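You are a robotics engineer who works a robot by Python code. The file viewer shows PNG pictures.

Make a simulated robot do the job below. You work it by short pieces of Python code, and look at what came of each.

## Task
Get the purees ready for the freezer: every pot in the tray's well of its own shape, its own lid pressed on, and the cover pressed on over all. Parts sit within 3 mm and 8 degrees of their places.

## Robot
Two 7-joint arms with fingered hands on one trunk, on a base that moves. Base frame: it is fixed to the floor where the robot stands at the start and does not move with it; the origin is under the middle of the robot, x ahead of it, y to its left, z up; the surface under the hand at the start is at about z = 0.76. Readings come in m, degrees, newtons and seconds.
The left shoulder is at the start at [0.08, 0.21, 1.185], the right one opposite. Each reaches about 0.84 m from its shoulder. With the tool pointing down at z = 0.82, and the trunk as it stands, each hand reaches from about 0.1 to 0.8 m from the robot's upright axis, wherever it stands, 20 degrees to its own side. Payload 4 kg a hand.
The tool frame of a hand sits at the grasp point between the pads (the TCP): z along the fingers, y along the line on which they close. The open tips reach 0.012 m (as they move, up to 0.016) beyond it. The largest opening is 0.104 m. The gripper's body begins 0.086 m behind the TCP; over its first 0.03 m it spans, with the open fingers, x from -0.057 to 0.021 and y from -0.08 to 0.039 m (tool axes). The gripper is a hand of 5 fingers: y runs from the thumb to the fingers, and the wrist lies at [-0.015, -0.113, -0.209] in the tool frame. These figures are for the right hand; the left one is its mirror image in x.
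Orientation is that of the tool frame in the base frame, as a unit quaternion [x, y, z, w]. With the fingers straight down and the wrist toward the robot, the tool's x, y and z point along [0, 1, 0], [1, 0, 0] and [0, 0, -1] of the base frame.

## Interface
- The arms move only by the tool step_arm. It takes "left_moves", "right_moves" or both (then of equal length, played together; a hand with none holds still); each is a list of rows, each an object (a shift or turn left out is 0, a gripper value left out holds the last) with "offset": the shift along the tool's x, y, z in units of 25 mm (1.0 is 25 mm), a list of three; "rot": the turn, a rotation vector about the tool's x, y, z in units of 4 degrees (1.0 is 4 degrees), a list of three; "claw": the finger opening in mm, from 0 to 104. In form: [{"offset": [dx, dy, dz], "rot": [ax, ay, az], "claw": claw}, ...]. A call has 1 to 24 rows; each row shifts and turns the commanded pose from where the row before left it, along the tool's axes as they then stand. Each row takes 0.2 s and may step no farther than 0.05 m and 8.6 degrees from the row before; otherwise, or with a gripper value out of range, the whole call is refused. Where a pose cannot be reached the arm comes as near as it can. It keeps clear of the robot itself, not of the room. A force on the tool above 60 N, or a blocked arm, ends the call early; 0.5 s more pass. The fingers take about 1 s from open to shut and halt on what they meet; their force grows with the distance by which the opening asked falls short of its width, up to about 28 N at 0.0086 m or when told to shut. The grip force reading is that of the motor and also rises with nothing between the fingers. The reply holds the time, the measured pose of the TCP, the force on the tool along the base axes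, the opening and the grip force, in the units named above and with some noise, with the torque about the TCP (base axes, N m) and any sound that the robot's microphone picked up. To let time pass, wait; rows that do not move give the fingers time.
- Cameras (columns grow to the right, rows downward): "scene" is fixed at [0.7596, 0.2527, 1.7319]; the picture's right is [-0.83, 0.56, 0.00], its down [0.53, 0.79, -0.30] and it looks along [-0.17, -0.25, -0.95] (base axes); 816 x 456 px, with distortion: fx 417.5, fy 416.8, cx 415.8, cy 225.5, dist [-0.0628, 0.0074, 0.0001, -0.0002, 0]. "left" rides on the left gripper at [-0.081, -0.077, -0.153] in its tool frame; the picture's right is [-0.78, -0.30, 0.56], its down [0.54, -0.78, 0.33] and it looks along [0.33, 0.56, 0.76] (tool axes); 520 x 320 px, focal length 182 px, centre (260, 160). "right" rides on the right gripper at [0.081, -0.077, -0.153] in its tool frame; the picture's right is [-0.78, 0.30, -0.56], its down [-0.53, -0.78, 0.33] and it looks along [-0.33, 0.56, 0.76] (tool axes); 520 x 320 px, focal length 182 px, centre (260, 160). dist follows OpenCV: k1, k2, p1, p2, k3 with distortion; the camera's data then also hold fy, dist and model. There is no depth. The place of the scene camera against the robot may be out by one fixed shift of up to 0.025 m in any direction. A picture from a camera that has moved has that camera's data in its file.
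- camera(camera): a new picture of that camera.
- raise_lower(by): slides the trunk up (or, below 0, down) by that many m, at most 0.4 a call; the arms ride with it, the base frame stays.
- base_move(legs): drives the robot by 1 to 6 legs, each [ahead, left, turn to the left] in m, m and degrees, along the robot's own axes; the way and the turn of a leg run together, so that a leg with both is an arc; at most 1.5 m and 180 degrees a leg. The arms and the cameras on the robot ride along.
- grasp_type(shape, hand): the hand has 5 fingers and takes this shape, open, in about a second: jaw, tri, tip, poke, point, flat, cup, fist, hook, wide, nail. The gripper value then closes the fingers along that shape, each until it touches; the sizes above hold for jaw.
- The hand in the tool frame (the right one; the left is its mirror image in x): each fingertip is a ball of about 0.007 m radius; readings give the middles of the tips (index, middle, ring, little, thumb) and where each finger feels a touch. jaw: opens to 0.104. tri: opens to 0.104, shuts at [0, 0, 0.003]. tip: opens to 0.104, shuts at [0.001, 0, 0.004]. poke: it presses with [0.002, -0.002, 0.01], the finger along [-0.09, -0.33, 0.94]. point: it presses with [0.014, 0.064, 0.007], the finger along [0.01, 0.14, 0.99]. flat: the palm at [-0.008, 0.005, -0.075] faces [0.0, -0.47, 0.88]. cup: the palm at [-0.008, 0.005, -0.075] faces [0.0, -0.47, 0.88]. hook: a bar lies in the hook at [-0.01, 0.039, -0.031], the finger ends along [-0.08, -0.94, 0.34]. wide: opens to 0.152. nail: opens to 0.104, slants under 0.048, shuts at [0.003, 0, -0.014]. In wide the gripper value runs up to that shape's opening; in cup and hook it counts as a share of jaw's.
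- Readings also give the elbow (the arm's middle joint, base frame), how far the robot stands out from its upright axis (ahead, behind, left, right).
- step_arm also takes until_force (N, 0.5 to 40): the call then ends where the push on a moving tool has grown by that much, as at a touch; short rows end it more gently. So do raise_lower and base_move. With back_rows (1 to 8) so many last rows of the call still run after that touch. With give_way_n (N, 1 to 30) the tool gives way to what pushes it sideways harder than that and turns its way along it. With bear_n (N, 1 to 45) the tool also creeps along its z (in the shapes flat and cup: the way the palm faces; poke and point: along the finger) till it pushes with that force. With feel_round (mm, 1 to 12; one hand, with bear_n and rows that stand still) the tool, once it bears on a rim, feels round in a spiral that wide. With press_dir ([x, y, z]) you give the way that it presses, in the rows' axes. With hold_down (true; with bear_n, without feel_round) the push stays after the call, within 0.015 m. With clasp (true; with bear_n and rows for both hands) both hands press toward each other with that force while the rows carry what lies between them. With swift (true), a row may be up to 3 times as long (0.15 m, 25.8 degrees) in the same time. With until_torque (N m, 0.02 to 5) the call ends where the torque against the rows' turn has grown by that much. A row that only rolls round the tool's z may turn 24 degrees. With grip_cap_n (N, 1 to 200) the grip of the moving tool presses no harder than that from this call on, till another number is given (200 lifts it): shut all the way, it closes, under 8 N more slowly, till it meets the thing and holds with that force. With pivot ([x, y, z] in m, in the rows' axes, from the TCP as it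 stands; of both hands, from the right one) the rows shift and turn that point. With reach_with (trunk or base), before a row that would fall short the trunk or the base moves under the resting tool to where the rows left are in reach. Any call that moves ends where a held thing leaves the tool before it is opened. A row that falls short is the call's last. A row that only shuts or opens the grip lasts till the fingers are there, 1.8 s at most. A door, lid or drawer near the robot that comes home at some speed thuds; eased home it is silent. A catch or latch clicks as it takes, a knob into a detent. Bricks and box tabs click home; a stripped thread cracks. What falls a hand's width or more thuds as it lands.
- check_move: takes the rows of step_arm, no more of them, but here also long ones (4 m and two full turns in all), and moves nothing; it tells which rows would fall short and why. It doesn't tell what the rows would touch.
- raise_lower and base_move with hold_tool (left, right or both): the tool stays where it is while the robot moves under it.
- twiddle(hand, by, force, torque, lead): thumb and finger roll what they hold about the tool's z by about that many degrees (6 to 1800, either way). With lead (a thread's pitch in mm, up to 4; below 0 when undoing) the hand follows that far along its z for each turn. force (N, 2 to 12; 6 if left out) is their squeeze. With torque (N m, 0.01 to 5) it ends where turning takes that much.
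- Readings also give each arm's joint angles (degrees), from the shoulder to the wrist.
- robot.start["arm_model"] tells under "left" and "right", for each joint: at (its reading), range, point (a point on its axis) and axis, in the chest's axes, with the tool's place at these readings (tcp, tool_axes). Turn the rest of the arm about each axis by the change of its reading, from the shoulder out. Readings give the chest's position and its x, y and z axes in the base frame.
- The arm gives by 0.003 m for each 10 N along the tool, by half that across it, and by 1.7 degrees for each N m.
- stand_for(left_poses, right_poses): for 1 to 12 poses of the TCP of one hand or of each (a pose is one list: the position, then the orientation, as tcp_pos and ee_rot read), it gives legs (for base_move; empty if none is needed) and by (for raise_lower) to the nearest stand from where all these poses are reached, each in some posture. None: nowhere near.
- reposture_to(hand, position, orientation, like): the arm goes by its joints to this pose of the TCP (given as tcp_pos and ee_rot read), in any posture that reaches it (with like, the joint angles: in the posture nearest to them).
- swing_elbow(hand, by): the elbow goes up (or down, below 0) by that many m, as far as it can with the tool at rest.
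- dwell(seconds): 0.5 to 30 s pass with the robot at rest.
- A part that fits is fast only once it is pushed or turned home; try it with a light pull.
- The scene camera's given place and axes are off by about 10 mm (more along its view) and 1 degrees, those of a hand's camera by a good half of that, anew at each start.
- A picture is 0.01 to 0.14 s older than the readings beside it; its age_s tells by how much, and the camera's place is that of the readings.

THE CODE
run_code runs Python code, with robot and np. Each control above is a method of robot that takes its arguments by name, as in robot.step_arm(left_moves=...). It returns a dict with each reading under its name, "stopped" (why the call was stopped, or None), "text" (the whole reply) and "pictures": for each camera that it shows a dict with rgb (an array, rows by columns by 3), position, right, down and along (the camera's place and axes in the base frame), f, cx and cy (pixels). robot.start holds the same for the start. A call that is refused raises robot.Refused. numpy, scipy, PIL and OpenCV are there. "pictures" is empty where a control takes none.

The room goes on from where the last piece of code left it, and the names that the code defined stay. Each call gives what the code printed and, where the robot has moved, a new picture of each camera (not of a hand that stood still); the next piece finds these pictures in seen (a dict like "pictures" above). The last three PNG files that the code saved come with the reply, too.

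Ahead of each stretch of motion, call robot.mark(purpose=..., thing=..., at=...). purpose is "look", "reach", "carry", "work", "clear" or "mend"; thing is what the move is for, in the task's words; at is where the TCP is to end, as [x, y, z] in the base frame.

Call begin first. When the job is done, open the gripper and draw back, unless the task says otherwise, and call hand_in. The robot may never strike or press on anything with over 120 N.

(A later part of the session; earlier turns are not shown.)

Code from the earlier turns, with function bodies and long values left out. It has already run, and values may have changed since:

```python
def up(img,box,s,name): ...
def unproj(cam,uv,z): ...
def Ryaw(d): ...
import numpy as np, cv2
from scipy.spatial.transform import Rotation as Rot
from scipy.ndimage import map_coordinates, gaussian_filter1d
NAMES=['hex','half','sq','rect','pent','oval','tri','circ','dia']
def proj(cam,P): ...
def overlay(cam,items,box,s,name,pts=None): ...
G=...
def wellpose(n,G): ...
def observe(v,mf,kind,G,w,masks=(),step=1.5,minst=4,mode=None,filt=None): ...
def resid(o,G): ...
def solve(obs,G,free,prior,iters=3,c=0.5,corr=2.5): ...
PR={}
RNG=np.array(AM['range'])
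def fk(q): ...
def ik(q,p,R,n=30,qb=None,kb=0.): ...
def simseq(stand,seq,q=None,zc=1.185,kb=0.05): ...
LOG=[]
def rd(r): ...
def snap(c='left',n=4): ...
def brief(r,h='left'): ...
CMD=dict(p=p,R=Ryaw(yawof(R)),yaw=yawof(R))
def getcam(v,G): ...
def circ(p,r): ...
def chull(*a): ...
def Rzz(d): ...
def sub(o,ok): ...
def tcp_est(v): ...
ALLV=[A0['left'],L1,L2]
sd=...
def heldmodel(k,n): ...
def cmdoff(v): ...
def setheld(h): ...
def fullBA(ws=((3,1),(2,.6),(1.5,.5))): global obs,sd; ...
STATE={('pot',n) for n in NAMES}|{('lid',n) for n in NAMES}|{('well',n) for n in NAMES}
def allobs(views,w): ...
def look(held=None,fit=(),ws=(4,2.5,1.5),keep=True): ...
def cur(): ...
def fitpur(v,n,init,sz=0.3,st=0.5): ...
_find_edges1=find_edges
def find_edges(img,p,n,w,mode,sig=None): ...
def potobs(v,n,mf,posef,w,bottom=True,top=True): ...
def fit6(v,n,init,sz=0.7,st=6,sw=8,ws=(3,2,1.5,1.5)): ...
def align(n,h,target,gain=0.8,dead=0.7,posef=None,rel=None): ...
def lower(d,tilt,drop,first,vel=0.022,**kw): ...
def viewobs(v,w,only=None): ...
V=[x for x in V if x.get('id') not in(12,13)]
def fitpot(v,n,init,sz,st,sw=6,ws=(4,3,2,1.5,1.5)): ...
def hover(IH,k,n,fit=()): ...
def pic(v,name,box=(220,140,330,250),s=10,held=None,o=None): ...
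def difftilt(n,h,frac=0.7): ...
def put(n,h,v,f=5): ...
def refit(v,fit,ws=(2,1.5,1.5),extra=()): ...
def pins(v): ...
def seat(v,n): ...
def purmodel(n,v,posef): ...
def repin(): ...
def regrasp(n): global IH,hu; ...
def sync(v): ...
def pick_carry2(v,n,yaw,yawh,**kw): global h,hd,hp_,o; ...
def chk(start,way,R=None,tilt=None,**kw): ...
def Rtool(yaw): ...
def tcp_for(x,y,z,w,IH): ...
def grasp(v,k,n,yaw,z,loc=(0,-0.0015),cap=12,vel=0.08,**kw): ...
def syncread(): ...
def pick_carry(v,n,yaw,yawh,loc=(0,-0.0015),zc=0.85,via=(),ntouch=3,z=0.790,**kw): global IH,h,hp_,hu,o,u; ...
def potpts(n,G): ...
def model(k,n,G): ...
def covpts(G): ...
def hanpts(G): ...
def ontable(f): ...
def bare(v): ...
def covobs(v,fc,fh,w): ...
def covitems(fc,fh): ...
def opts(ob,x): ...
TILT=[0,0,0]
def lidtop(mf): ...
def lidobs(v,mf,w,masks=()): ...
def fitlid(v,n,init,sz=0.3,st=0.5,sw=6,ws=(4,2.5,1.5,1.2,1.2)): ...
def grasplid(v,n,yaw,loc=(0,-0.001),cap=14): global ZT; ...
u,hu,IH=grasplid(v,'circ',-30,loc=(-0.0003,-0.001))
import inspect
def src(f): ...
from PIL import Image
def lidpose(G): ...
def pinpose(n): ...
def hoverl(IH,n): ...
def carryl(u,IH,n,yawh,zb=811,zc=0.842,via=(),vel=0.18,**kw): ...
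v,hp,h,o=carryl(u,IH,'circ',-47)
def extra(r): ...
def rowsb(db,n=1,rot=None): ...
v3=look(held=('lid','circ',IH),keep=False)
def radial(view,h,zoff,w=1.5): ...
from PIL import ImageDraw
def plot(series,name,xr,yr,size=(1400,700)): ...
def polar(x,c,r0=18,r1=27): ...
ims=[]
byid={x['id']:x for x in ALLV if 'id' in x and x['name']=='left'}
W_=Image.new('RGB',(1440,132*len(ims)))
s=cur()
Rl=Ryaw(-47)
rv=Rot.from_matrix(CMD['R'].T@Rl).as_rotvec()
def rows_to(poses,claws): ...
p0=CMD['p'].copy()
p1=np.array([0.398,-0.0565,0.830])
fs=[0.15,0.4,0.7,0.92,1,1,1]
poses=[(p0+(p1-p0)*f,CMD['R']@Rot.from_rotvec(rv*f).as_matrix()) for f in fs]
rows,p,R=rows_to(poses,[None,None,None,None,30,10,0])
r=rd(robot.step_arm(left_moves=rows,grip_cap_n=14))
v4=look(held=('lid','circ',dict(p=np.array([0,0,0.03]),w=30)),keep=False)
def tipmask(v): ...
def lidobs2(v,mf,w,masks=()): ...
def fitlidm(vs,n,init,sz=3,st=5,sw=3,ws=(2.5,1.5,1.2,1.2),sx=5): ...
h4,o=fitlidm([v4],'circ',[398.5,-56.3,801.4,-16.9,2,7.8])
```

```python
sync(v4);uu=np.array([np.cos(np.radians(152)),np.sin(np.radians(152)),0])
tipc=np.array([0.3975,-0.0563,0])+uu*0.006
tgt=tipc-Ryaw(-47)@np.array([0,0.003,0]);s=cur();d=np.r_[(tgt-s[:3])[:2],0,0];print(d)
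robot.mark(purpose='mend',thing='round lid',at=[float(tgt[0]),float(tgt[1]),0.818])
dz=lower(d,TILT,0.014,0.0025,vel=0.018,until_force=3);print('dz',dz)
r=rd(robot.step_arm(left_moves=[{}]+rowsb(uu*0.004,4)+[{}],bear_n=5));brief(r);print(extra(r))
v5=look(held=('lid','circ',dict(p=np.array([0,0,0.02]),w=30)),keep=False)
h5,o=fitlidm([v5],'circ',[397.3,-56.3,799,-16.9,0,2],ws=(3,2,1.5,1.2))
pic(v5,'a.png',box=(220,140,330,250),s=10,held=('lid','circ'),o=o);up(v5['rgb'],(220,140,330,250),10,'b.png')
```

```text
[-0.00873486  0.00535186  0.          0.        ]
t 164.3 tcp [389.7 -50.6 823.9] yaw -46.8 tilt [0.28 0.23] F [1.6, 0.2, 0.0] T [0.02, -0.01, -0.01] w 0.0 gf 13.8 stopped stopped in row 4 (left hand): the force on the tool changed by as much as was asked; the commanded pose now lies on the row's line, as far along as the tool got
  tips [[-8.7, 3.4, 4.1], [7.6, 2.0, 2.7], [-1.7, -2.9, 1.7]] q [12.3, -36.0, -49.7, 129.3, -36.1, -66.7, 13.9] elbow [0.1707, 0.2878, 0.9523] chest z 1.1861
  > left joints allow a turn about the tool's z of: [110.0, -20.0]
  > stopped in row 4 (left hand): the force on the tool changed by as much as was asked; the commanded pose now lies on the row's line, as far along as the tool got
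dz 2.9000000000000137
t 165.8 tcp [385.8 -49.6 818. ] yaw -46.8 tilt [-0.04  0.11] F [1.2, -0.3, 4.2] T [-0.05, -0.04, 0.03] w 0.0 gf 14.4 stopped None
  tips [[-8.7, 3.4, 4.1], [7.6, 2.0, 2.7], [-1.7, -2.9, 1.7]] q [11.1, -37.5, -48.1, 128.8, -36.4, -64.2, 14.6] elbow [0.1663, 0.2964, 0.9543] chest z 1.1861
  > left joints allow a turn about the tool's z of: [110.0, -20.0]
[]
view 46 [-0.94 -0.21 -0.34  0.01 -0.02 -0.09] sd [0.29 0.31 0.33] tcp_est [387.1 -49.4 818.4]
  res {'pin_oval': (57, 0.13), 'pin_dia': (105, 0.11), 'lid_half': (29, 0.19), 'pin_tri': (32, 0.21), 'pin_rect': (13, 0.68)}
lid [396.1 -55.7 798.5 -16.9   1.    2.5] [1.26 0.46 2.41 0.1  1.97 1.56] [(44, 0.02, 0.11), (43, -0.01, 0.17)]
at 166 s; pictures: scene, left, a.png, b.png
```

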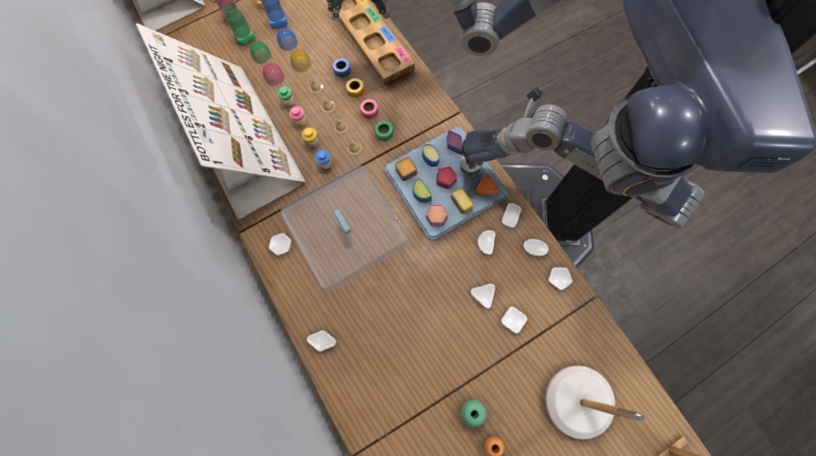

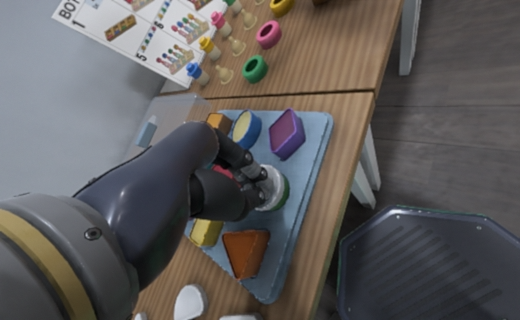

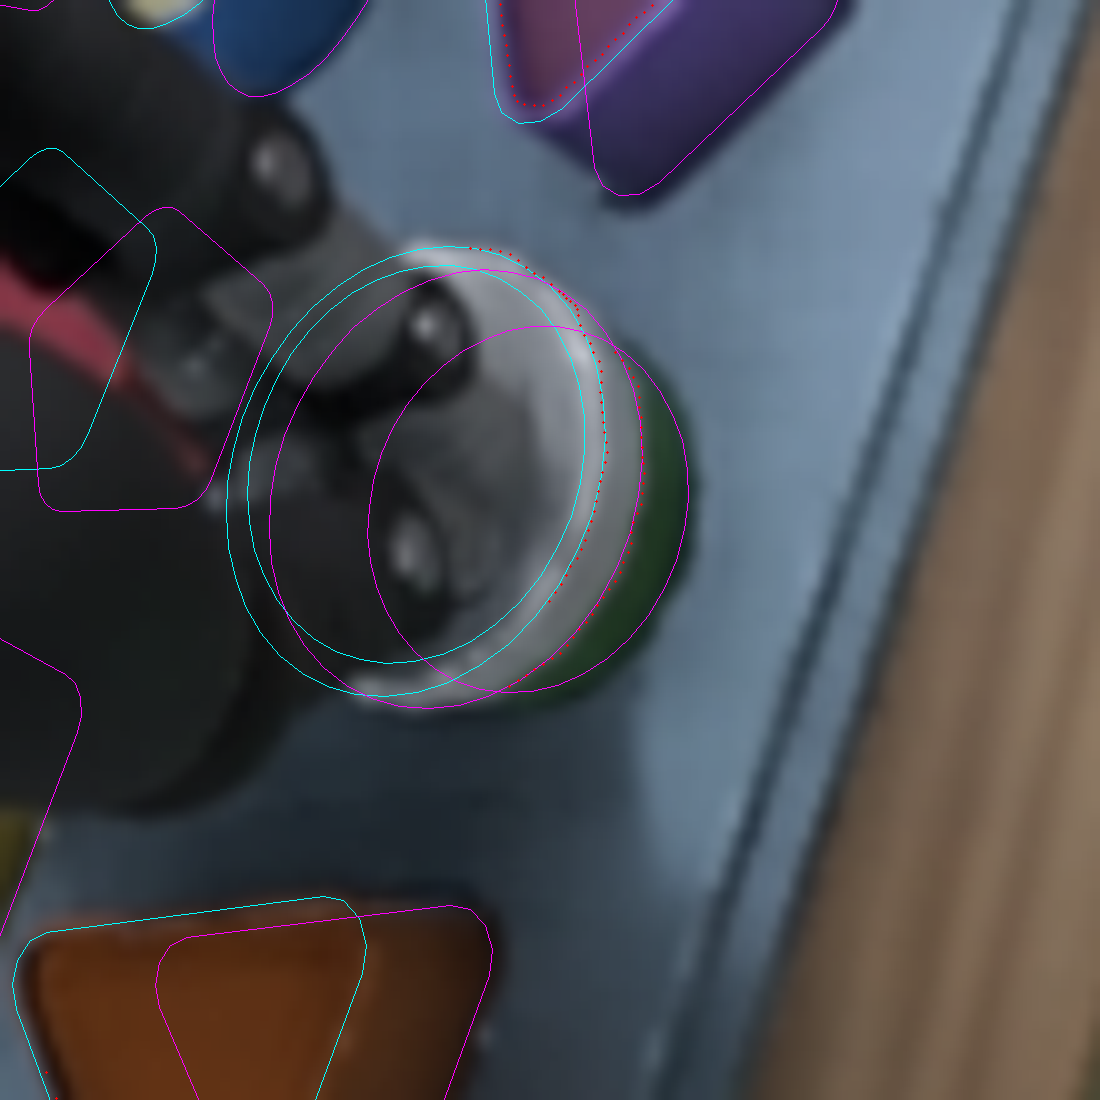

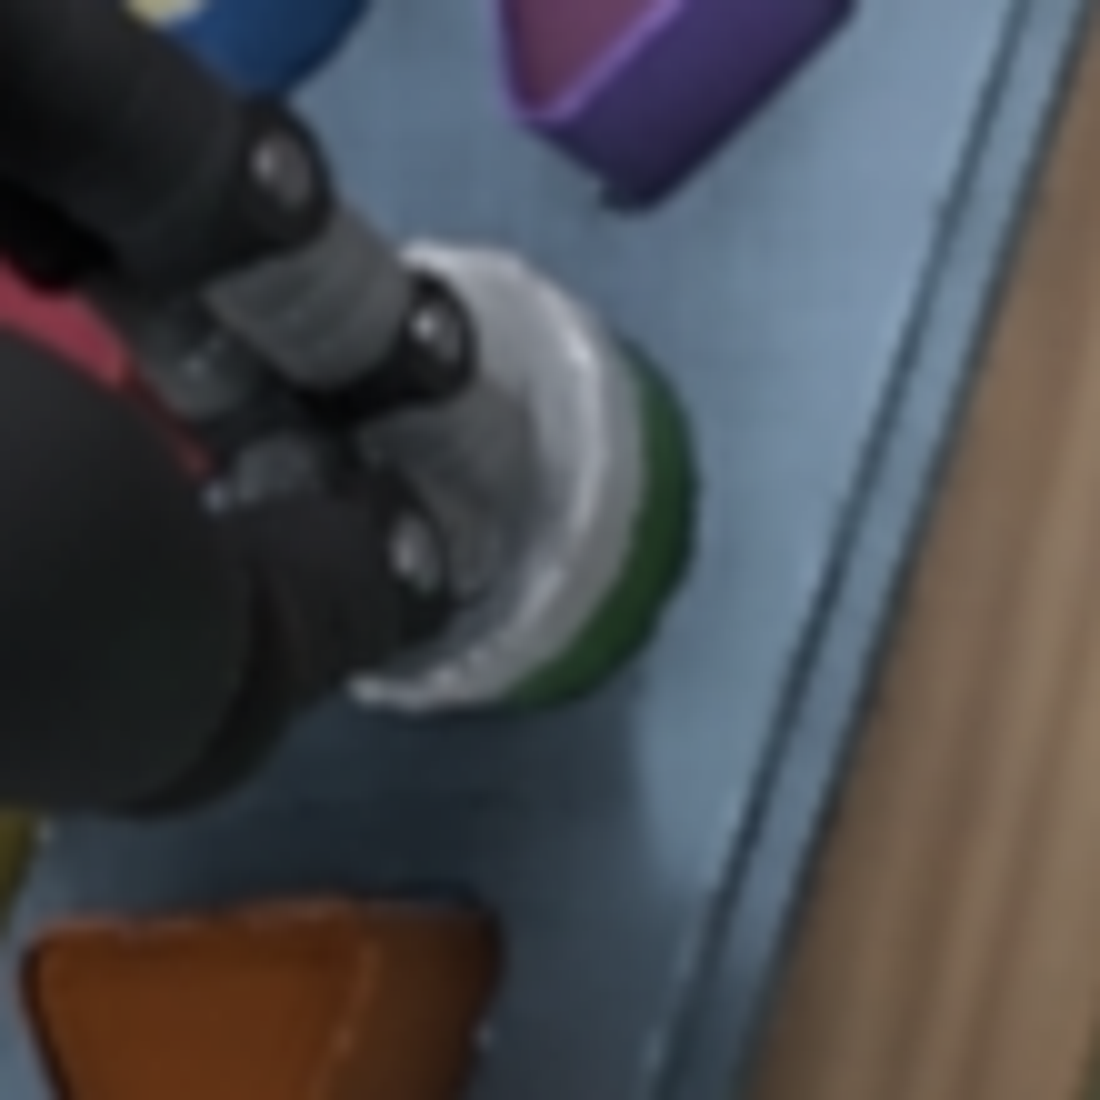

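```python
robot.mark(purpose='work',thing='round lid',at=[0.390,-0.051,0.815])
sync(v5)
r=rd(robot.step_arm(left_moves=rowsb(-uu*0.004,3)+[{}]*4,bear_n=20));brief(r);print(extra(r))
v6=look(held=('lid','circ',dict(p=np.array([0,0,0.02]),w=30)),keep=False)
h6,o=fitlidm([v6],'circ',[397,-56,797,-16.9,0,0],ws=(3,2,1.5,1.2))
pic(v6,'a.png',box=(220,140,330,250),s=10,held=('lid','circ'),o=o)
print(r.keys())
```

```text
t 167.4 tcp [387.9 -50.9 817.1] yaw -46.9 tilt [ 0.02 -0.36] F [-3.7, 3.8, 19.3] T [0.01, 0.17, -0.06] w 0.0 gf 13.8 stopped None
  tips [[-8.6, 2.5, 3.1], [7.6, 2.0, 2.7], [-1.7, -2.9, 1.7]] q [11.5, -36.5, -47.9, 128.5, -35.0, -64.6, 14.1] elbow [0.1683, 0.2924, 0.9525] chest z 1.1857
  > left_mean force: [-3.78, 3.86, 20.29]
  > left_touch: [-, -, -, -, [-0.0017, -0.0035, 0.0064]]
  > left joints allow a turn about the tool's z of: [110.0, -20.0]
  > heard: snap
['heard: snap']
view 47 [ 1.07 -0.39  0.09  0.01  0.04 -0.08] sd [0.29 0.31 0.32] tcp_est [388.2 -51.  817.9]
  res {'pin_oval': (55, 0.11), 'pin_dia': (105, 0.12), 'lid_half': (25, 0.29), 'pin_tri': (36, 0.35), 'pin_rect': (14, 0.34)}
lid [397.2 -56.5 797.4 -16.9  -1.    1.4] [1.23 0.48 2.39 0.1  2.13 1.68] [(42, -0.0, 0.13), (41, -0.0, 0.16)]
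dict_keys(['stopped', 'text', 't', 'left_tcp_pos', 'left_ee_rot', 'left_force', 'left_mean force', 'left_torque', 'left_gripper_width', 'left_gripper_force', 'left_shape', 'left_fingertips', 'left_touch', 'left_joint angles', 'left_elbow', 'right_tcp_pos', 'right_ee_rot', 'right_force', 'right_mean force', 'right_torque', 'right_gripper_width', 'right_gripper_force', 'right_shape', 'right_fingertips', 'right_joint angles', 'right_elbow', "left joints allow a turn about the tool's z of", 'trunk travel left (down, up)', 'robot x, y, heading', 'stands out', 'chest position', 'chest axes', 'heard', 'pictures'])
at 167 s; pictures: scene, a.png
```

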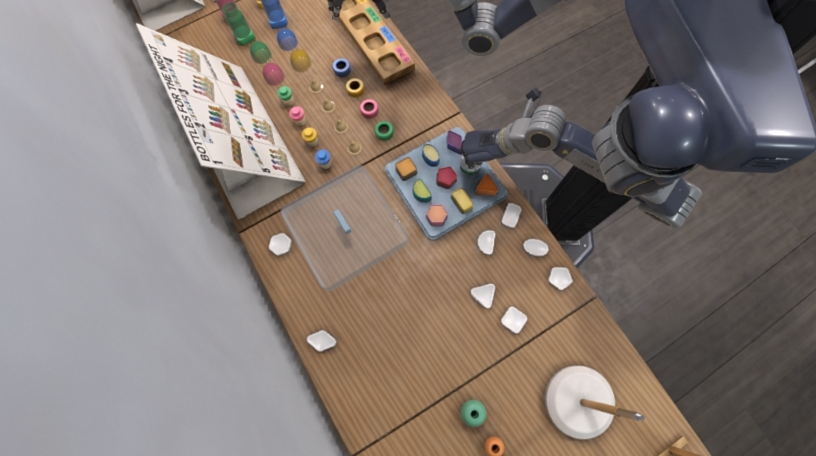

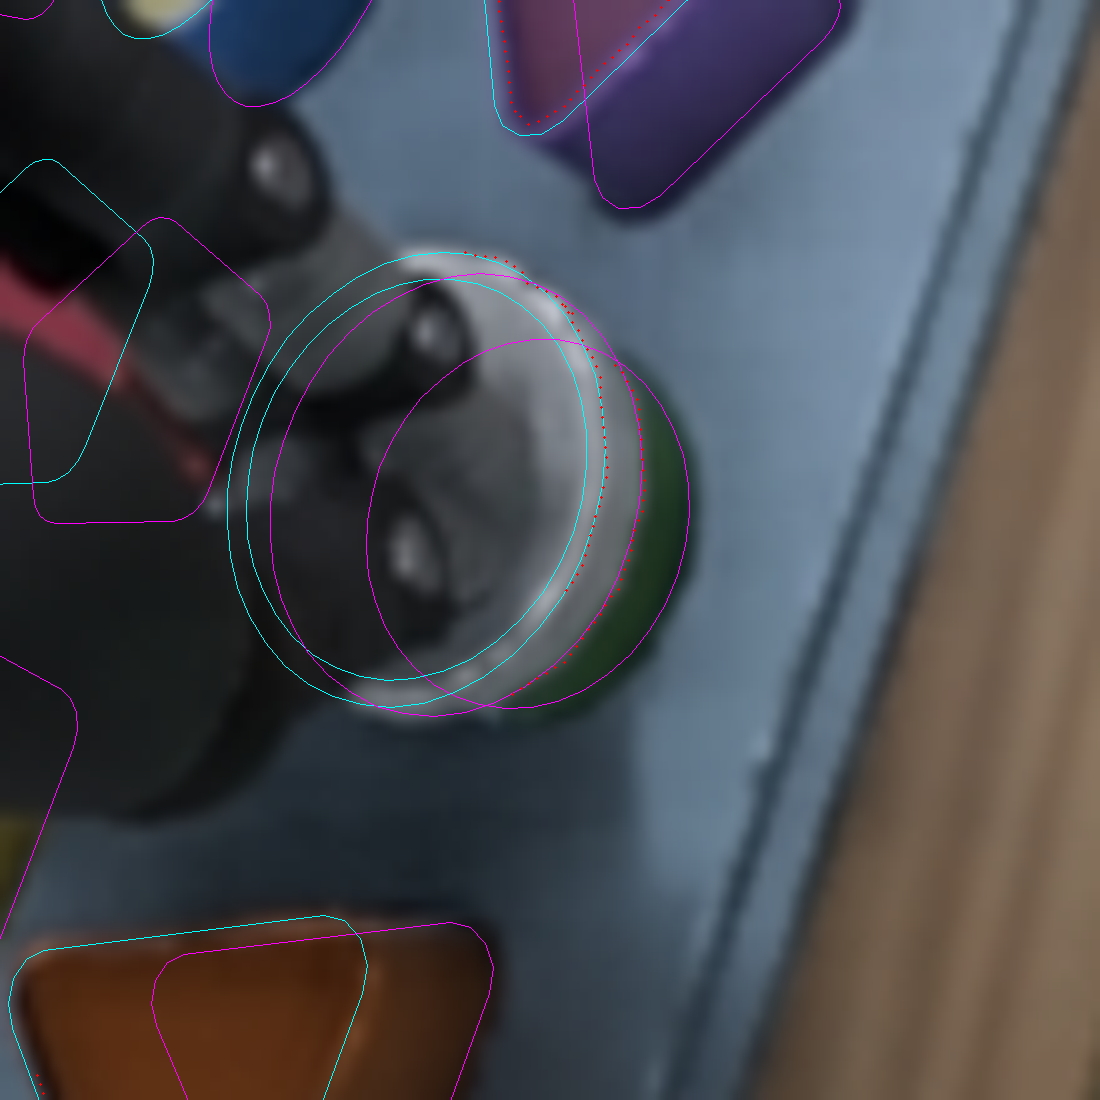

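```python
STATE.add(('lin','circ'));G.update(lin_circ_x=397.2,lin_circ_y=-56.5,lin_circ_w=0.,pin_circ_x=397.2,pin_circ_y=-56.5);G['zl']=37.;PR['zl']=(37.,1.)
im=np.array(Image.open('s.png'));up(im,(780,670,900,790),9,'a.png')
sc=snap('scene');cs=getcam(sc,G) if False else None
print([ (x['name'],x.get('id')) for x in V][:12]); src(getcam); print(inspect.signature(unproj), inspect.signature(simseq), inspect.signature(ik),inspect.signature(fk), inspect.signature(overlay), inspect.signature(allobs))
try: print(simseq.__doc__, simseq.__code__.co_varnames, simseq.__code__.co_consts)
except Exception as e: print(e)
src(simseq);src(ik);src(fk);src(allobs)
```

```text
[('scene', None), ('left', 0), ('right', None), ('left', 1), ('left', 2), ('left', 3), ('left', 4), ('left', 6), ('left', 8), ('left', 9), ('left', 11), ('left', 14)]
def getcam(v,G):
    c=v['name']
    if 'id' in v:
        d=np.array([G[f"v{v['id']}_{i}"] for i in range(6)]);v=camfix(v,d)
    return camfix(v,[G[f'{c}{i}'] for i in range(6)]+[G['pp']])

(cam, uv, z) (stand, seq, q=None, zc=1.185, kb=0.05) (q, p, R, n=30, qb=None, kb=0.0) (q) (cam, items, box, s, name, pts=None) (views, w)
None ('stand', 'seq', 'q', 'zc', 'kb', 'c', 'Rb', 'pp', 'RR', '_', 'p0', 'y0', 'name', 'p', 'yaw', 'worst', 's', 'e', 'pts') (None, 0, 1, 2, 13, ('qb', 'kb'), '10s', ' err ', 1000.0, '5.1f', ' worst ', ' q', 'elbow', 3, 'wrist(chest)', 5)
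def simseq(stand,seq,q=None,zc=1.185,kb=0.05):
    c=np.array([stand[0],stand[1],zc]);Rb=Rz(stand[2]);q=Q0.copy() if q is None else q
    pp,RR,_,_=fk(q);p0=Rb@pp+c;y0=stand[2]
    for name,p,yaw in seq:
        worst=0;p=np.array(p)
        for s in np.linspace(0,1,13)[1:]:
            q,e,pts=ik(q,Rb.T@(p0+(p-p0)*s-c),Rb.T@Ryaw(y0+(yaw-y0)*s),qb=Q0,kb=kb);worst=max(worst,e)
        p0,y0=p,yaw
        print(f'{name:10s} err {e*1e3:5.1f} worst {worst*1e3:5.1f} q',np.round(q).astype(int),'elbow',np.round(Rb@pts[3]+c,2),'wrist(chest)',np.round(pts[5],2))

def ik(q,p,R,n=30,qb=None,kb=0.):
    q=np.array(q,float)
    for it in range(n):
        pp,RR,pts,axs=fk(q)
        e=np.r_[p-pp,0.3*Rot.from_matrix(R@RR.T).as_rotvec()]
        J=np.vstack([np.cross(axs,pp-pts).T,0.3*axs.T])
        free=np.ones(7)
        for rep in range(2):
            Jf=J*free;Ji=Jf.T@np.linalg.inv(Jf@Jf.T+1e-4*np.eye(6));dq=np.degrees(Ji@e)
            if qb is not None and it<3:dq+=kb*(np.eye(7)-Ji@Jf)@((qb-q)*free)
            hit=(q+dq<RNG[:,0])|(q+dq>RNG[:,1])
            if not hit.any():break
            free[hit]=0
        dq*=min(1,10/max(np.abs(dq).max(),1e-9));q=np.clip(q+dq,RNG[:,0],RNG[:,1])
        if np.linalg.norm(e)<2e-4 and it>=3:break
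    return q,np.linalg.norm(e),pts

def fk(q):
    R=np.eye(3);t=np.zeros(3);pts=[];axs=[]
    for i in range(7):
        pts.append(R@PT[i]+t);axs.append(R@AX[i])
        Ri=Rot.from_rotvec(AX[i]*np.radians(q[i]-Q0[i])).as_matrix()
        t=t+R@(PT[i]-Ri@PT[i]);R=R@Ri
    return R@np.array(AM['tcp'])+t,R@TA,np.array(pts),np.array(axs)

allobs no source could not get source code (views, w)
at 167 s; pictures: a.png
```

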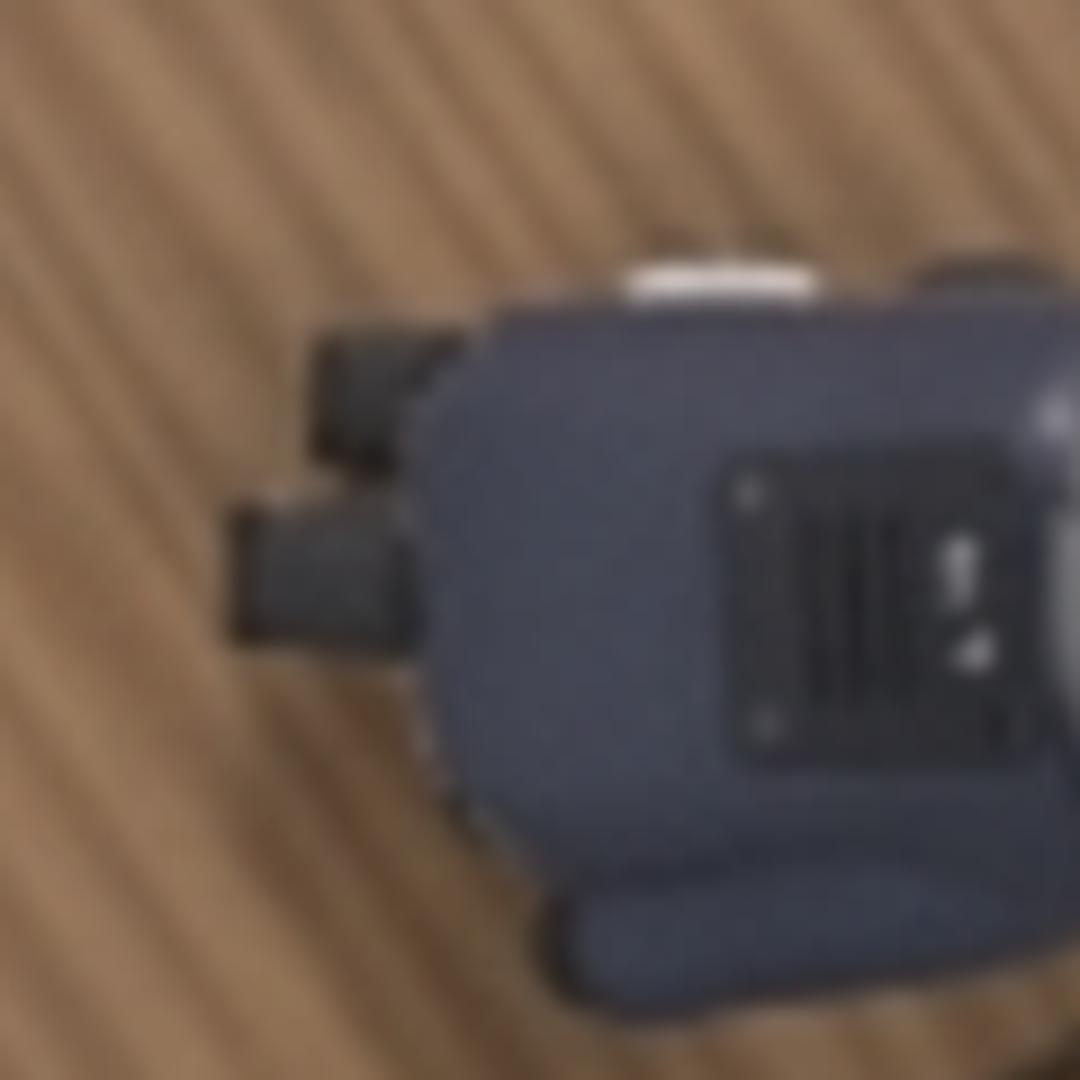

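```python
cs=getcam(V[0],G);p_=np.array([0.7456,0.2807,0.7725]);R_=Ryaw(-30)
pts_=np.array([(310,335),(310,455),(228,510),(228,645),(430,750),(540,940),(620,1020)])/9+[780,670];pts_=pts_/2-0.5
P=unproj(cs,pts_,0.82);T=(P-p_)@R_;print(np.round(T*1e3))
for yw in (19,25,30,40,49):
    d=Ryaw(yw).T@np.array([1,0,0]);print(yw,np.round((T@d).max()*1e3,1))
q0=np.array(LOG[-1]['left_joint angles'])
seq=[('up',(0.42,-0.05,0.86),-47),('hexlid',(0.898,-0.143,0.79),-70.7),('hexlid',(0.898,-0.143,0.7725),-70.7),('hexpot',(0.545,0.010,0.81),-32),('dialid',(0.925,0.11,0.7725),49)]
for hd in (-35.3,-45,-57):
    print(hd);simseq((0.151,0.079,hd),seq,q=q0)
print('place dia')
for st in ((0.151,0.079,-57),(0.151,0.079,-35),(0.03,0.075,-30),(0.03,0.075,-57),(0.0,0.075,-45)):
    print(st);simseq(st,[('a',(0.6,0.05,0.85),20),('dia',(0.397,-0.128,0.81),-2),('dia32',(0.397,-0.128,0.81),-32)],q=q0)
print(RNG)
```

```text
[[-19.  48. -47.]
 [ -5.  49. -47.]
 [  0.  59. -47.]
 [ 15.  60. -47.]
 [ 28.  37. -47.]
 [ 50.  26. -47.]
 [ 59.  17. -47.]]
19 55.8
25 53.5
30 51.4
40 49.3
49 46.1
-35.3
up         err   0.1 worst   0.2 q [-19 -14 -26 133 -24 -88  25] elbow [0.29 0.28 0.9 ] wrist(chest) [ 0.19  0.09 -0.12]
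hexlid     err  35.4 worst  35.4 q [  8  59  14  26  19 -59 -59] elbow [0.55 0.09 1.01] wrist(chest) [ 0.61  0.32 -0.18]
hexlid     err  40.2 worst  40.2 q [ -1  63  59  26 -15 -57 -71] elbow [0.54 0.04 1.04] wrist(chest) [ 0.61  0.31 -0.2 ]
hexpot     err   0.1 worst   0.2 q [-17 -17   6 125  -8 -73  15] elbow [0.27 0.29 0.9 ] wrist(chest) [ 0.25  0.18 -0.17]
dialid     err   0.0 worst   0.1 q [ 15  54   7  29 -41 -71  74] elbow [0.55 0.12 0.99] wrist(chest) [ 0.59  0.36 -0.2 ]
-45
up         err   0.1 worst   0.2 q [-19 -23 -21 139 -28 -85  28] elbow [0.3  0.3  0.92] wrist(chest) [ 0.17  0.12 -0.12]
hexlid     err   0.1 worst   0.1 q [ 22  64  11  15  23 -58 -63] elbow [0.59 0.07 1.04] wrist(chest) [ 0.59  0.43 -0.19]
hexlid     err   0.0 worst   0.0 q [ 22  66  15   9  21 -54 -66] elbow [0.6  0.07 1.04] wrist(chest) [ 0.59  0.43 -0.2 ]
hexpot     err   0.1 worst   0.1 q [  2 -26   1 130  -6 -68  10] elbow [0.25 0.27 0.92] wrist(chest) [ 0.21  0.22 -0.17]
dialid     err   0.1 worst   0.1 q [ 24  47  12  43 -42 -73  67] elbow [0.55 0.1  0.97] wrist(chest) [ 0.52  0.46 -0.2 ]
-57
up         err   0.1 worst   0.2 q [-19 -37 -15 144 -32 -78  37] elbow [0.33 0.32 0.96] wrist(chest) [ 0.14  0.15 -0.12]
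hexlid     err   0.2 worst   0.2 q [ 33  54  20  34  17 -69 -65] elbow [0.58 0.03 1.  ] wrist(chest) [ 0.49  0.55 -0.19]
hexlid     err   0.1 worst   0.1 q [ 35  54  15  31  21 -66 -66] elbow [0.58 0.04 0.99] wrist(chest) [ 0.49  0.55 -0.2 ]
hexpot     err   0.1 worst   0.1 q [ 17 -37   7 135   2 -61   3] elbow [0.22 0.25 0.96] wrist(chest) [ 0.16  0.26 -0.17]
dialid     err   0.1 worst   0.1 q [ 36  42  20  52 -44 -71  59] elbow [0.54 0.06 0.95] wrist(chest) [ 0.41  0.55 -0.2 ]
place dia
(0.151, 0.079, -57)
a          err   0.1 worst   0.2 q [ 12 -15   4 133 -31 -97  52] elbow [0.3 0.2 0.9] wrist(chest) [ 0.23  0.25 -0.13]
dia        err   0.1 worst   0.1 q [  45   -6  -94  112  -47 -114   85] elbow [0.34 0.15 0.89] wrist(chest) [ 0.23  0.01 -0.17]
dia32      err   0.1 worst   0.2 q [-17 -14 -30 122 -41 -93  61] elbow [0.35 0.22 0.9 ] wrist(chest) [ 0.2   0.06 -0.17]
(0.151, 0.079, -35)
a          err   0.0 worst   0.2 q [   0    2  -15  119  -35 -104   56] elbow [0.33 0.21 0.88] wrist(chest) [ 0.31  0.15 -0.13]
dia        err   0.1 worst   0.1 q [ -43   14  -25   99  -34 -115   86] elbow [0.36 0.15 0.89] wrist(chest) [ 0.22 -0.08 -0.17]
dia32      err   0.0 worst   0.1 q [-34   3 -28 110 -32 -94  57] elbow [0.34 0.21 0.88] wrist(chest) [ 0.21 -0.02 -0.17]
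(0.03, 0.075, -30)
a          err   0.0 worst   0.2 q [  3  22  -9  97 -27 -95  48] elbow [0.29 0.18 0.9 ] wrist(chest) [ 0.42  0.19 -0.13]
dia        err   0.0 worst   0.0 q [ -29   17  -20   95  -30 -100   69] elbow [0.24 0.16 0.89] wrist(chest) [ 0.31 -0.03 -0.17]
dia32      err   0.0 worst   0.0 q [-22   9 -18 104 -20 -83  36] elbow [0.22 0.2  0.89] wrist(chest) [ 0.31  0.03 -0.17]
(0.03, 0.075, -57)
a          err   0.0 worst   0.2 q [ 20   7  15 115 -25 -92  34] elbow [0.26 0.11 0.89] wrist(chest) [ 0.29  0.36 -0.13]
dia        err   0.1 worst   0.1 q [ -12   -3  -12  115  -38 -101   68] elbow [0.24 0.16 0.89] wrist(chest) [ 0.29  0.11 -0.17]
dia32      err   0.1 worst   0.1 q [ -8 -13  -5 123 -23 -80  36] elbow [0.21 0.2  0.9 ] wrist(chest) [ 0.26  0.16 -0.17]
(0.0, 0.075, -45)
a          err   0.0 worst   0.1 q [ 14  17   4 103 -27 -92  38] elbow [0.26 0.13 0.89] wrist(chest) [ 0.38  0.31 -0.13]
dia        err   0.0 worst   0.0 q [-17   8 -13 105 -34 -99  64] elbow [0.22 0.15 0.89] wrist(chest) [ 0.33  0.07 -0.17]
dia32      err   0.0 worst   0.0 q [-11   0  -9 113 -19 -81  30] elbow [0.19 0.19 0.89] wrist(chest) [ 0.31  0.13 -0.17]
[[-107.  107.]
 [ -66.  124.]
 [-147.  147.]
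 [   2.  147.]
 [-164.  164.]
 [-115.  115.]
 [-172.  172.]]
at 167 s; pictures: none, as the robot has not moved
```

```python
up(v4['rgb'],(290,100,370,180),12,'a.png')
up(v4['rgb'],(230,240,330,320),10,'b.png')
print({k:round(G[k],2) for k in G if k.startswith(('tray','t_','pitch','tx','ty','tw','cover','cov'))}, list(G)[:40])
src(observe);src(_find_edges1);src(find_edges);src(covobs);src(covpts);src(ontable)
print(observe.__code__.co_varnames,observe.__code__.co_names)
```

```text
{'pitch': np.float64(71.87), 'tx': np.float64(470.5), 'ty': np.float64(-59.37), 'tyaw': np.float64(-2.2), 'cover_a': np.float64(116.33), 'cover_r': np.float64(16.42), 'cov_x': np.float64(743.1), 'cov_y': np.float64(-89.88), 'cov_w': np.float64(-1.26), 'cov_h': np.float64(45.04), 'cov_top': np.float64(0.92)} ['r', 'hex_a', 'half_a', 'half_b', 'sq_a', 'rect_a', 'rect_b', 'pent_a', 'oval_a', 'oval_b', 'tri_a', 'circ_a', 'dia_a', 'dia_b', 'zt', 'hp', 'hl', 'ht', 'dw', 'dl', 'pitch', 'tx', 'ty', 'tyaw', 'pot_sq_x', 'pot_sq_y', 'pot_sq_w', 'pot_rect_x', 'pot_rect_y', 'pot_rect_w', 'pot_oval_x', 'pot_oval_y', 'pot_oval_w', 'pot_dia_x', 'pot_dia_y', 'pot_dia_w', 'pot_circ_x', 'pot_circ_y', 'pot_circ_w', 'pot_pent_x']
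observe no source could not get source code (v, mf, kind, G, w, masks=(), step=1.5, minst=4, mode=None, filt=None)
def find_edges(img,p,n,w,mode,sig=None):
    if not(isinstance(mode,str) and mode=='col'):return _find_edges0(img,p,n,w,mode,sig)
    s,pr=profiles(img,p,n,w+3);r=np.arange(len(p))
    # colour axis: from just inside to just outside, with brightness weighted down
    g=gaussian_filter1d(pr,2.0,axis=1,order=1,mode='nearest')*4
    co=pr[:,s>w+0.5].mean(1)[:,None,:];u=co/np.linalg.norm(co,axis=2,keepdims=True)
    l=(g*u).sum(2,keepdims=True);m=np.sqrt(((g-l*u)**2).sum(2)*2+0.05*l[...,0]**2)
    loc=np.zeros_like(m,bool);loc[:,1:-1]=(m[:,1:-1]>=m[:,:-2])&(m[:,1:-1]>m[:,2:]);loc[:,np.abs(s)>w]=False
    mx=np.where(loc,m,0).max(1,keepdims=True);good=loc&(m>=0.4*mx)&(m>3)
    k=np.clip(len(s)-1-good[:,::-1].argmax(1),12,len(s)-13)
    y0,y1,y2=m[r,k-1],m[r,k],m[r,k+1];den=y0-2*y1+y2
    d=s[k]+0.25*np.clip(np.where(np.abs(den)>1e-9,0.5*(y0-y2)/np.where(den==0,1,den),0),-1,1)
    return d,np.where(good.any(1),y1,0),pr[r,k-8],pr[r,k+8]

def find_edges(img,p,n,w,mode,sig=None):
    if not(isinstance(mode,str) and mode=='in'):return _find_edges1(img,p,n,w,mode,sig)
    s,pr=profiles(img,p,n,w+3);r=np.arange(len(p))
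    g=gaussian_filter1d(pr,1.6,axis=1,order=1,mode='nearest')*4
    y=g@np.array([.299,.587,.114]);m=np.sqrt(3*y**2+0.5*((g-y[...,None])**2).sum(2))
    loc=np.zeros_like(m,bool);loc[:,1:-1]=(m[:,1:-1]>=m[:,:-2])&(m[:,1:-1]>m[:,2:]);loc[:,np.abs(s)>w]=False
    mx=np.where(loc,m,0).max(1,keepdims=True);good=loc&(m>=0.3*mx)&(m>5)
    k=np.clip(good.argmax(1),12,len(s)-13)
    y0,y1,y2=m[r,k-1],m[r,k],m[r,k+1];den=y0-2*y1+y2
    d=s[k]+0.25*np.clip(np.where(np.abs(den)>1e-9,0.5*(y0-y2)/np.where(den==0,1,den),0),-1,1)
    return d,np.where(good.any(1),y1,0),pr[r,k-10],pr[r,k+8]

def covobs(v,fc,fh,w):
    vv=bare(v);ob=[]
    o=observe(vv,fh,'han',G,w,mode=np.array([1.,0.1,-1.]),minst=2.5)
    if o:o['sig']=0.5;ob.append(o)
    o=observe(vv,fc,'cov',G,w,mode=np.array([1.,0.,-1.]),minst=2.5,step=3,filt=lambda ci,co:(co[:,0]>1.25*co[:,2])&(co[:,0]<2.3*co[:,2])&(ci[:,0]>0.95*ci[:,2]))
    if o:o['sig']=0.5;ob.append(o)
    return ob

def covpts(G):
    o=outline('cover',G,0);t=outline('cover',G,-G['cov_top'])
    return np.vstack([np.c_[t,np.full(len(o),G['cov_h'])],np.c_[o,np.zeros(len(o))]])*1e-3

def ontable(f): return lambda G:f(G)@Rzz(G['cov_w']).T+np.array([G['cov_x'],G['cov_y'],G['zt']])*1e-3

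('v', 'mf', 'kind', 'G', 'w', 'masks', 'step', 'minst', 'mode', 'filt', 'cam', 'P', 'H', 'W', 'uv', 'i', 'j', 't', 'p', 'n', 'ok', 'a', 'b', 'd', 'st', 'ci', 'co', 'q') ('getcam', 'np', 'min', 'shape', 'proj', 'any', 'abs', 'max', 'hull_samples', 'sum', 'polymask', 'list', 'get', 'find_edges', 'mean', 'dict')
at 167 s; pictures: a.png, b.png
```

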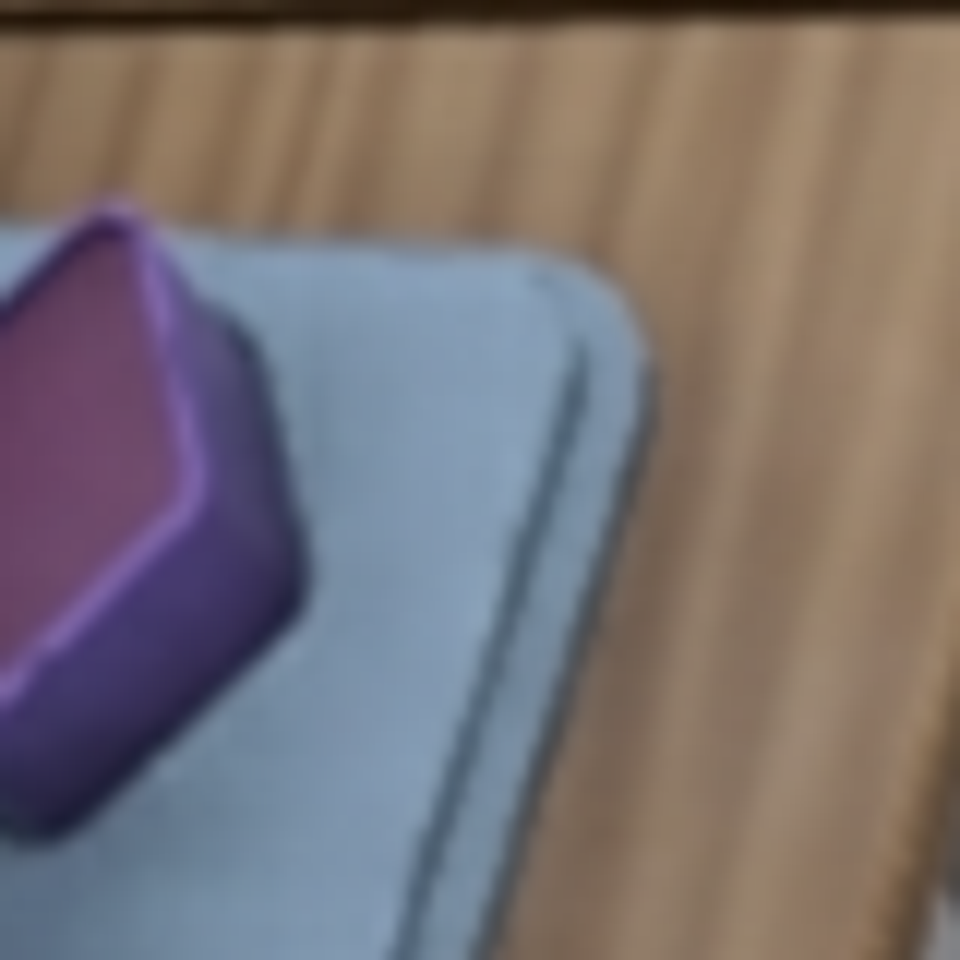

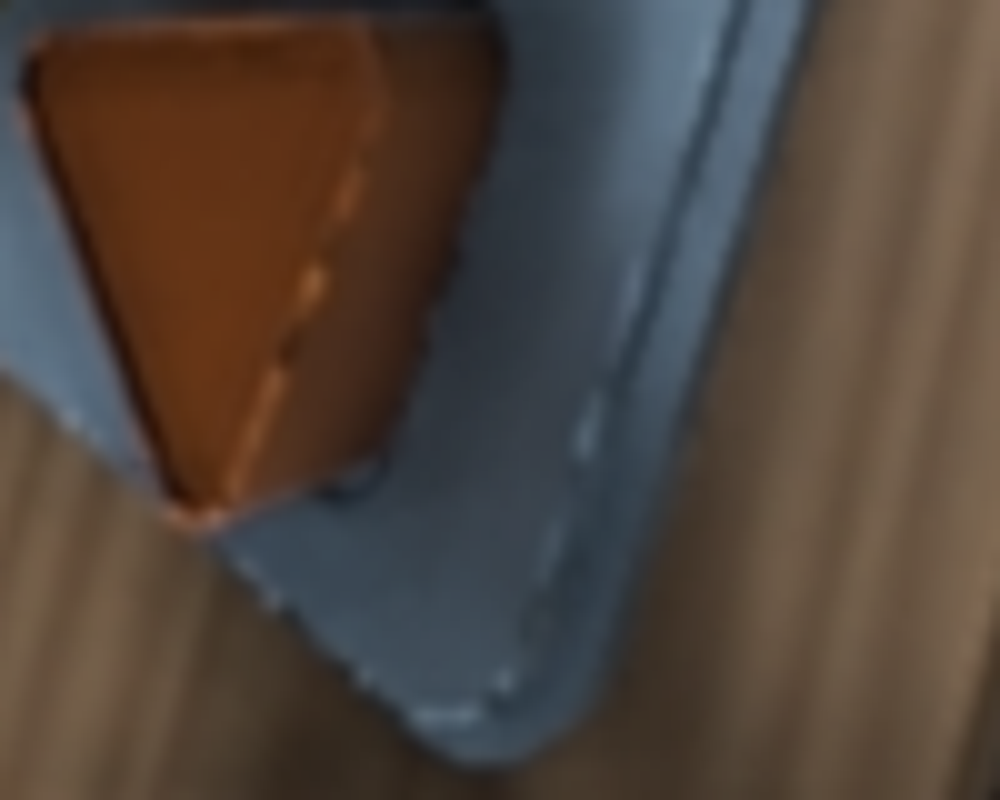

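```python
def rsq(a,r,m=6):
    out=[]
    for k,(sx,sy) in enumerate(((1,1),(-1,1),(-1,-1),(1,-1))):
        for t in np.linspace(0,90,m):
            A=np.radians(90*k+t);out.append((sx*(a-r)+r*np.cos(A),sy*(a-r)+r*np.sin(A)))
    return np.array(out)
G.update(tr_a=113.,tr_r=13.,tr_la=118.,tr_lr=18.,tr_lh=6.,tr_u=0.,tr_v=0.)
PR.update(tr_a=(113,4),tr_r=(13,4),tr_la=(118,4),tr_lr=(18,4),tr_lh=(6,3),tr_u=(0,0.3),tr_v=(0,0.3))
def traypts(G):
    t=rsq(G['tr_a'],G['tr_r']);l=rsq(G['tr_la'],G['tr_lr']);m=len(t)
    P=np.vstack([np.c_[t,np.full(m,G['ht'])],np.c_[l,np.full(m,G['tr_lh'])],np.c_[l,np.zeros(m)]])+[G['tr_u'],G['tr_v'],0]
    return (P@Rzz(G['tyaw']).T+[G['tx'],G['ty'],G['zt']])*1e-3
def trayobs(v,w):
    cam=getcam(v,G);occ=[]
    for key in v['state']:
        if key[0]=='well':continue
        P=model(*key,G)
        if np.min((P-cam['position'])@cam['along'])<0.03:continue
        uv=proj(cam,P)
        if np.abs(uv).max()<3000:occ.append(chull(*[uv+d for d in circ((0,0),2.5)]))
    vv=dict(v);vv['mask']=[m for m in v.get('mask',[])]
    o=observe(vv,traypts,'tray',G,w,masks=occ,step=4,minst=4,mode=np.array([1.,0.,-1.]),filt=lambda ci,co:(co[:,0]>1.15*co[:,2])&(co[:,0]<2.6*co[:,2])&(ci[:,2]>1.1*ci[:,0]))
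    if o:o['sig']=0.6;o['key']=('tray','x');o['v']=v
    return o
for c in('left','scene','right'):G[f'bias_{c}_tray']=0.;PR[f'bias_{c}_tray']=(0,0.2)
TV=[x for x in ALLV if x['name']=='left' and 'state' in x]
for x in TV:
    o=trayobs(x,4)
    if o:print(x['id'],len(o['q']),np.round(np.percentile(resid(o,G),[10,50,90]),1),end=' | ')
print([x.get('id') for x in V])
o=trayobs(v4,4);overlay(getcam(v4,G),[],(150,90,380,320),5,'a.png',o['q'])
```

```text
0 115 [-0.4  0.5  0.8] | 1 94 [-0.1  0.1  0.3] | 2 138 [-0.   1.2  1.9] | 4 147 [-0.6 -0.1  1.1] | 6 104 [-0.2  1.3  2. ] | 7 103 [-0.5  2.4  3.4] | 8 116 [-0.8 -0.5 -0.1] | 11 71 [-0.2  1.5  2.1] | 12 71 [0.5 1.3 1.8] | 13 70 [-0.3  1.3  1.8] | 14 69 [-0.1  1.5  2.1] | 15 65 [-0.   1.3  2. ] | 16 59 [0.3 0.7 1.9] | 17 33 [0.4 0.6 2.8] | 18 58 [0.1 1.3 1.7] | 21 113 [0.1 0.9 1.5] | 24 86 [-0.4  1.6  2.3] | 27 63 [-0.2  1.3  1.8] | 31 97 [-0.3  1.3  2.3] | 32 100 [-0.1  1.3  2.3] | 38 82 [-0.5  1.5  2.1] | 39 80 [-0.4  1.4  1.9] | 40 82 [-0.5  1.2  1.8] | 41 82 [-0.5  1.4  1.9] | 42 82 [-0.5  1.4  1.9] | 43 75 [-0.5  0.9  1.2] | 44 75 [-0.3  0.9  1.2] | 45 87 [-0.7  1.3  1.8] | 46 82 [-0.7  1.1  1.7] | 47 82 [-0.7  1.2  1.7] | [None, 0, None, 1, 2, 3, 4, 6, 8, 9, 11, 14, 15, 16, 18, 19, 21, 22, 24, 25, 27, 28, 31, 32, 33, 35, 36, 38]
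at 167 s; pictures: a.png
```

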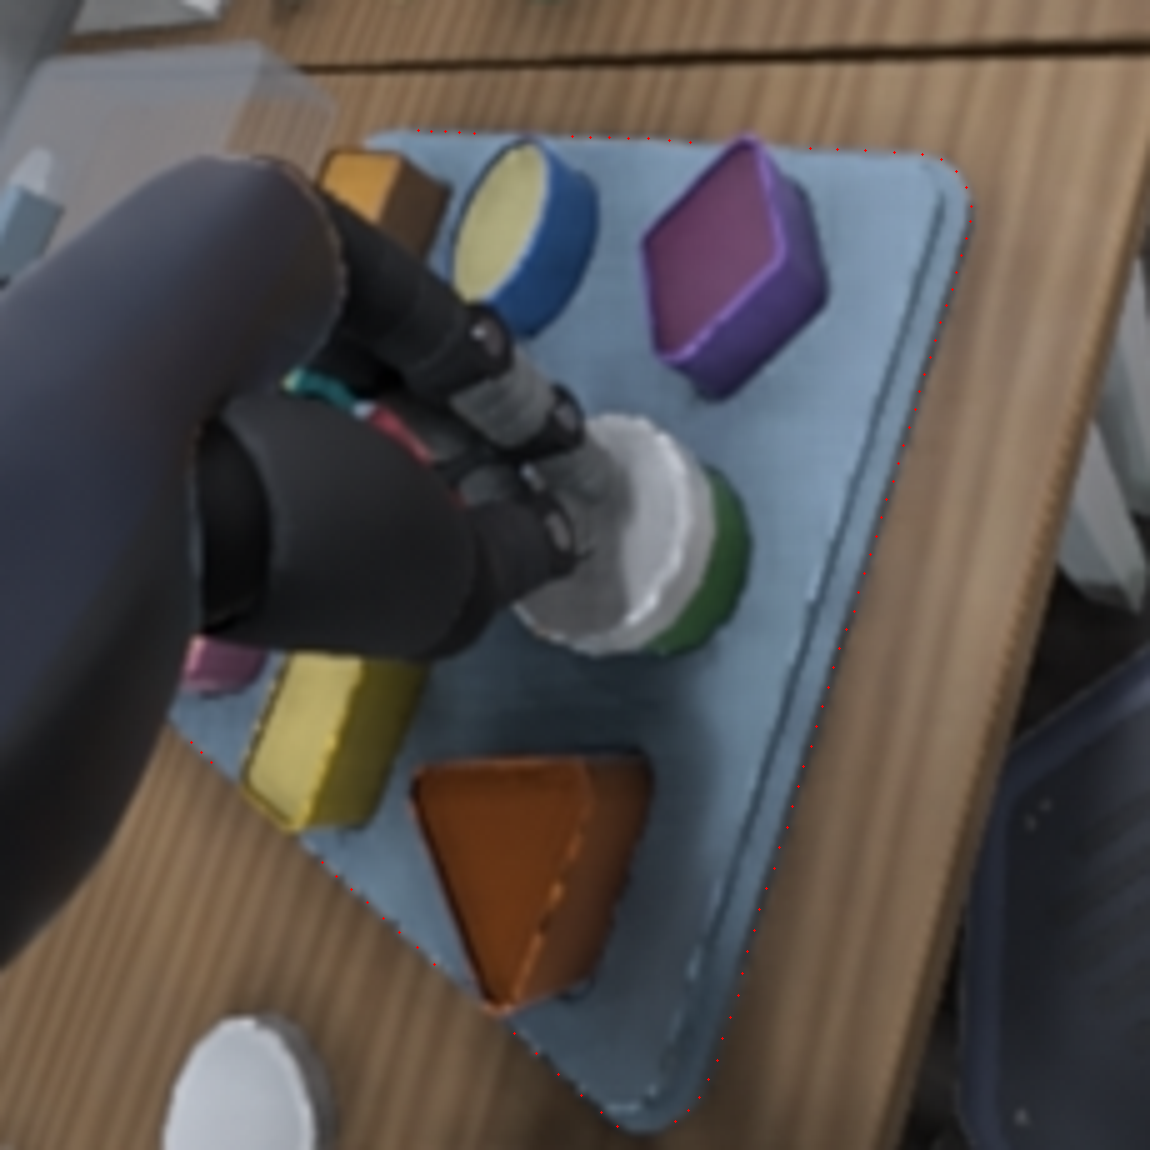

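```python
import time
_viewobs1=viewobs
def viewobs(v,w,only=None):
    ob=_viewobs1(v,w,only)
    if only is None and v['name']=='left':
        o=trayobs(v,w+0.5)
        if o:ob.append(o)
    return ob
G0=dict(G)
TP=['tr_a','tr_r','tr_la','tr_lr','tr_lh','bias_left_tray']
for w in(3,2):
    ob=[o for o in (trayobs(x,w) for x in TV) if o];s=solve(ob,G,TP,PR);print({k:round(G[k],2) for k in TP},np.round(list(s.values()),2))
for n in NAMES:
    for c,x in zip('xyw',wellpose(n,G)):PR[f'pin_{n}_{c}']=(float(x),1.0 if c!='w' else (0.1 if n=='circ' else 2.))
for c,x in zip('xyw',(397.2,-56.5,0)):PR[f'lin_circ_{c}']=(x,1. if c!='w' else 0.1)
V+= [x for x in (v4,byid[41]) if not any(x is y for y in V)]
t0=time.time();fullBA();print(time.time()-t0)
print({k:round(G[k],2) for k in TP+['zt','zf','hp','ht','hl','dl','dw','pitch','tx','ty','tyaw']})
for n in NAMES:print(n,np.round(pinpose(n),1),'vs well',np.round(pinpose(n)-wellpose(n,G),1),np.round([sd[f'pin_{n}_{c}'] for c in 'xyw'],2),'was',np.round([G0[f'pin_{n}_{c}'] for c in 'xyw'],1))
```

```text
{'tr_a': np.float64(113.32), 'tr_r': np.float64(14.97), 'tr_la': np.float64(116.41), 'tr_lr': np.float64(16.17), 'tr_lh': np.float64(10.0), 'bias_left_tray': np.float64(0.05)} [0.19 1.12 0.12 0.41 0.22 0.11]
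{'tr_a': np.float64(113.24), 'tr_r': np.float64(14.53), 'tr_la': np.float64(116.38), 'tr_lr': np.float64(15.98), 'tr_lh': np.float64(10.11), 'bias_left_tray': np.float64(0.02)} [0.23 1.32 0.11 0.41 0.18 0.1 ]
24.359193801879883
{'tr_a': np.float64(112.98), 'tr_r': np.float64(13.53), 'tr_la': np.float64(116.38), 'tr_lr': np.float64(16.09), 'tr_lh': np.float64(9.87), 'bias_left_tray': np.float64(0.06), 'zt': np.float64(761.42), 'zf': np.float64(5.52), 'hp': np.float64(35.82), 'ht': np.float64(14.74), 'hl': np.float64(8.03), 'dl': np.float64(2.96), 'dw': np.float64(0.73), 'pitch': np.float64(71.86), 'tx': np.float64(470.52), 'ty': np.float64(-59.26), 'tyaw': np.float64(-2.2)}
hex [545.1   9.7  -2.2] vs well [-0.  -0.1 -0. ] [1. 1. 2.] was [545.1   9.7  -2.2]
half [544.  -62.   -1.8] vs well [0.  0.2 0.4] [0.26 0.27 0.33] was [543.9 -62.2  -2.2]
sq [ 539.3 -134.2   -2.8] vs well [-0.3 -0.3 -0.6] [0.29 0.26 0.39] was [ 539.6 -133.7   -2.4]
rect [472.8  12.8  -1.5] vs well [-0.4  0.2  0.7] [0.23 0.25 0.34] was [473.1  12.6  -2.1]
pent [469.8 -58.9  -1.5] vs well [-0.7  0.4  0.7] [0.23 0.25 0.44] was [470.5 -59.4  -2.2]
oval [ 467.4 -131.2    0.4] vs well [-0.3 -0.2  2.6] [0.24 0.24 0.24] was [ 467.4 -131.1   -1.4]
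tri [401.4  15.2  -4.4] vs well [-0.1 -0.2 -2.2] [0.34 0.32 0.58] was [401.2  15.1  -3.3]
circ [398.2 -55.6  -2.2] vs well [-0.6  0.9 -0. ] [0.48 0.41 0.1 ] was [397.2 -56.5  -2.2]
dia [ 396.8 -128.4   -3.1] vs well [ 0.8 -0.1 -0.9] [0.25 0.25 0.14] was [ 396.7 -128.3   -3.8]
at 167 s; pictures: none, as the robot has not moved
```

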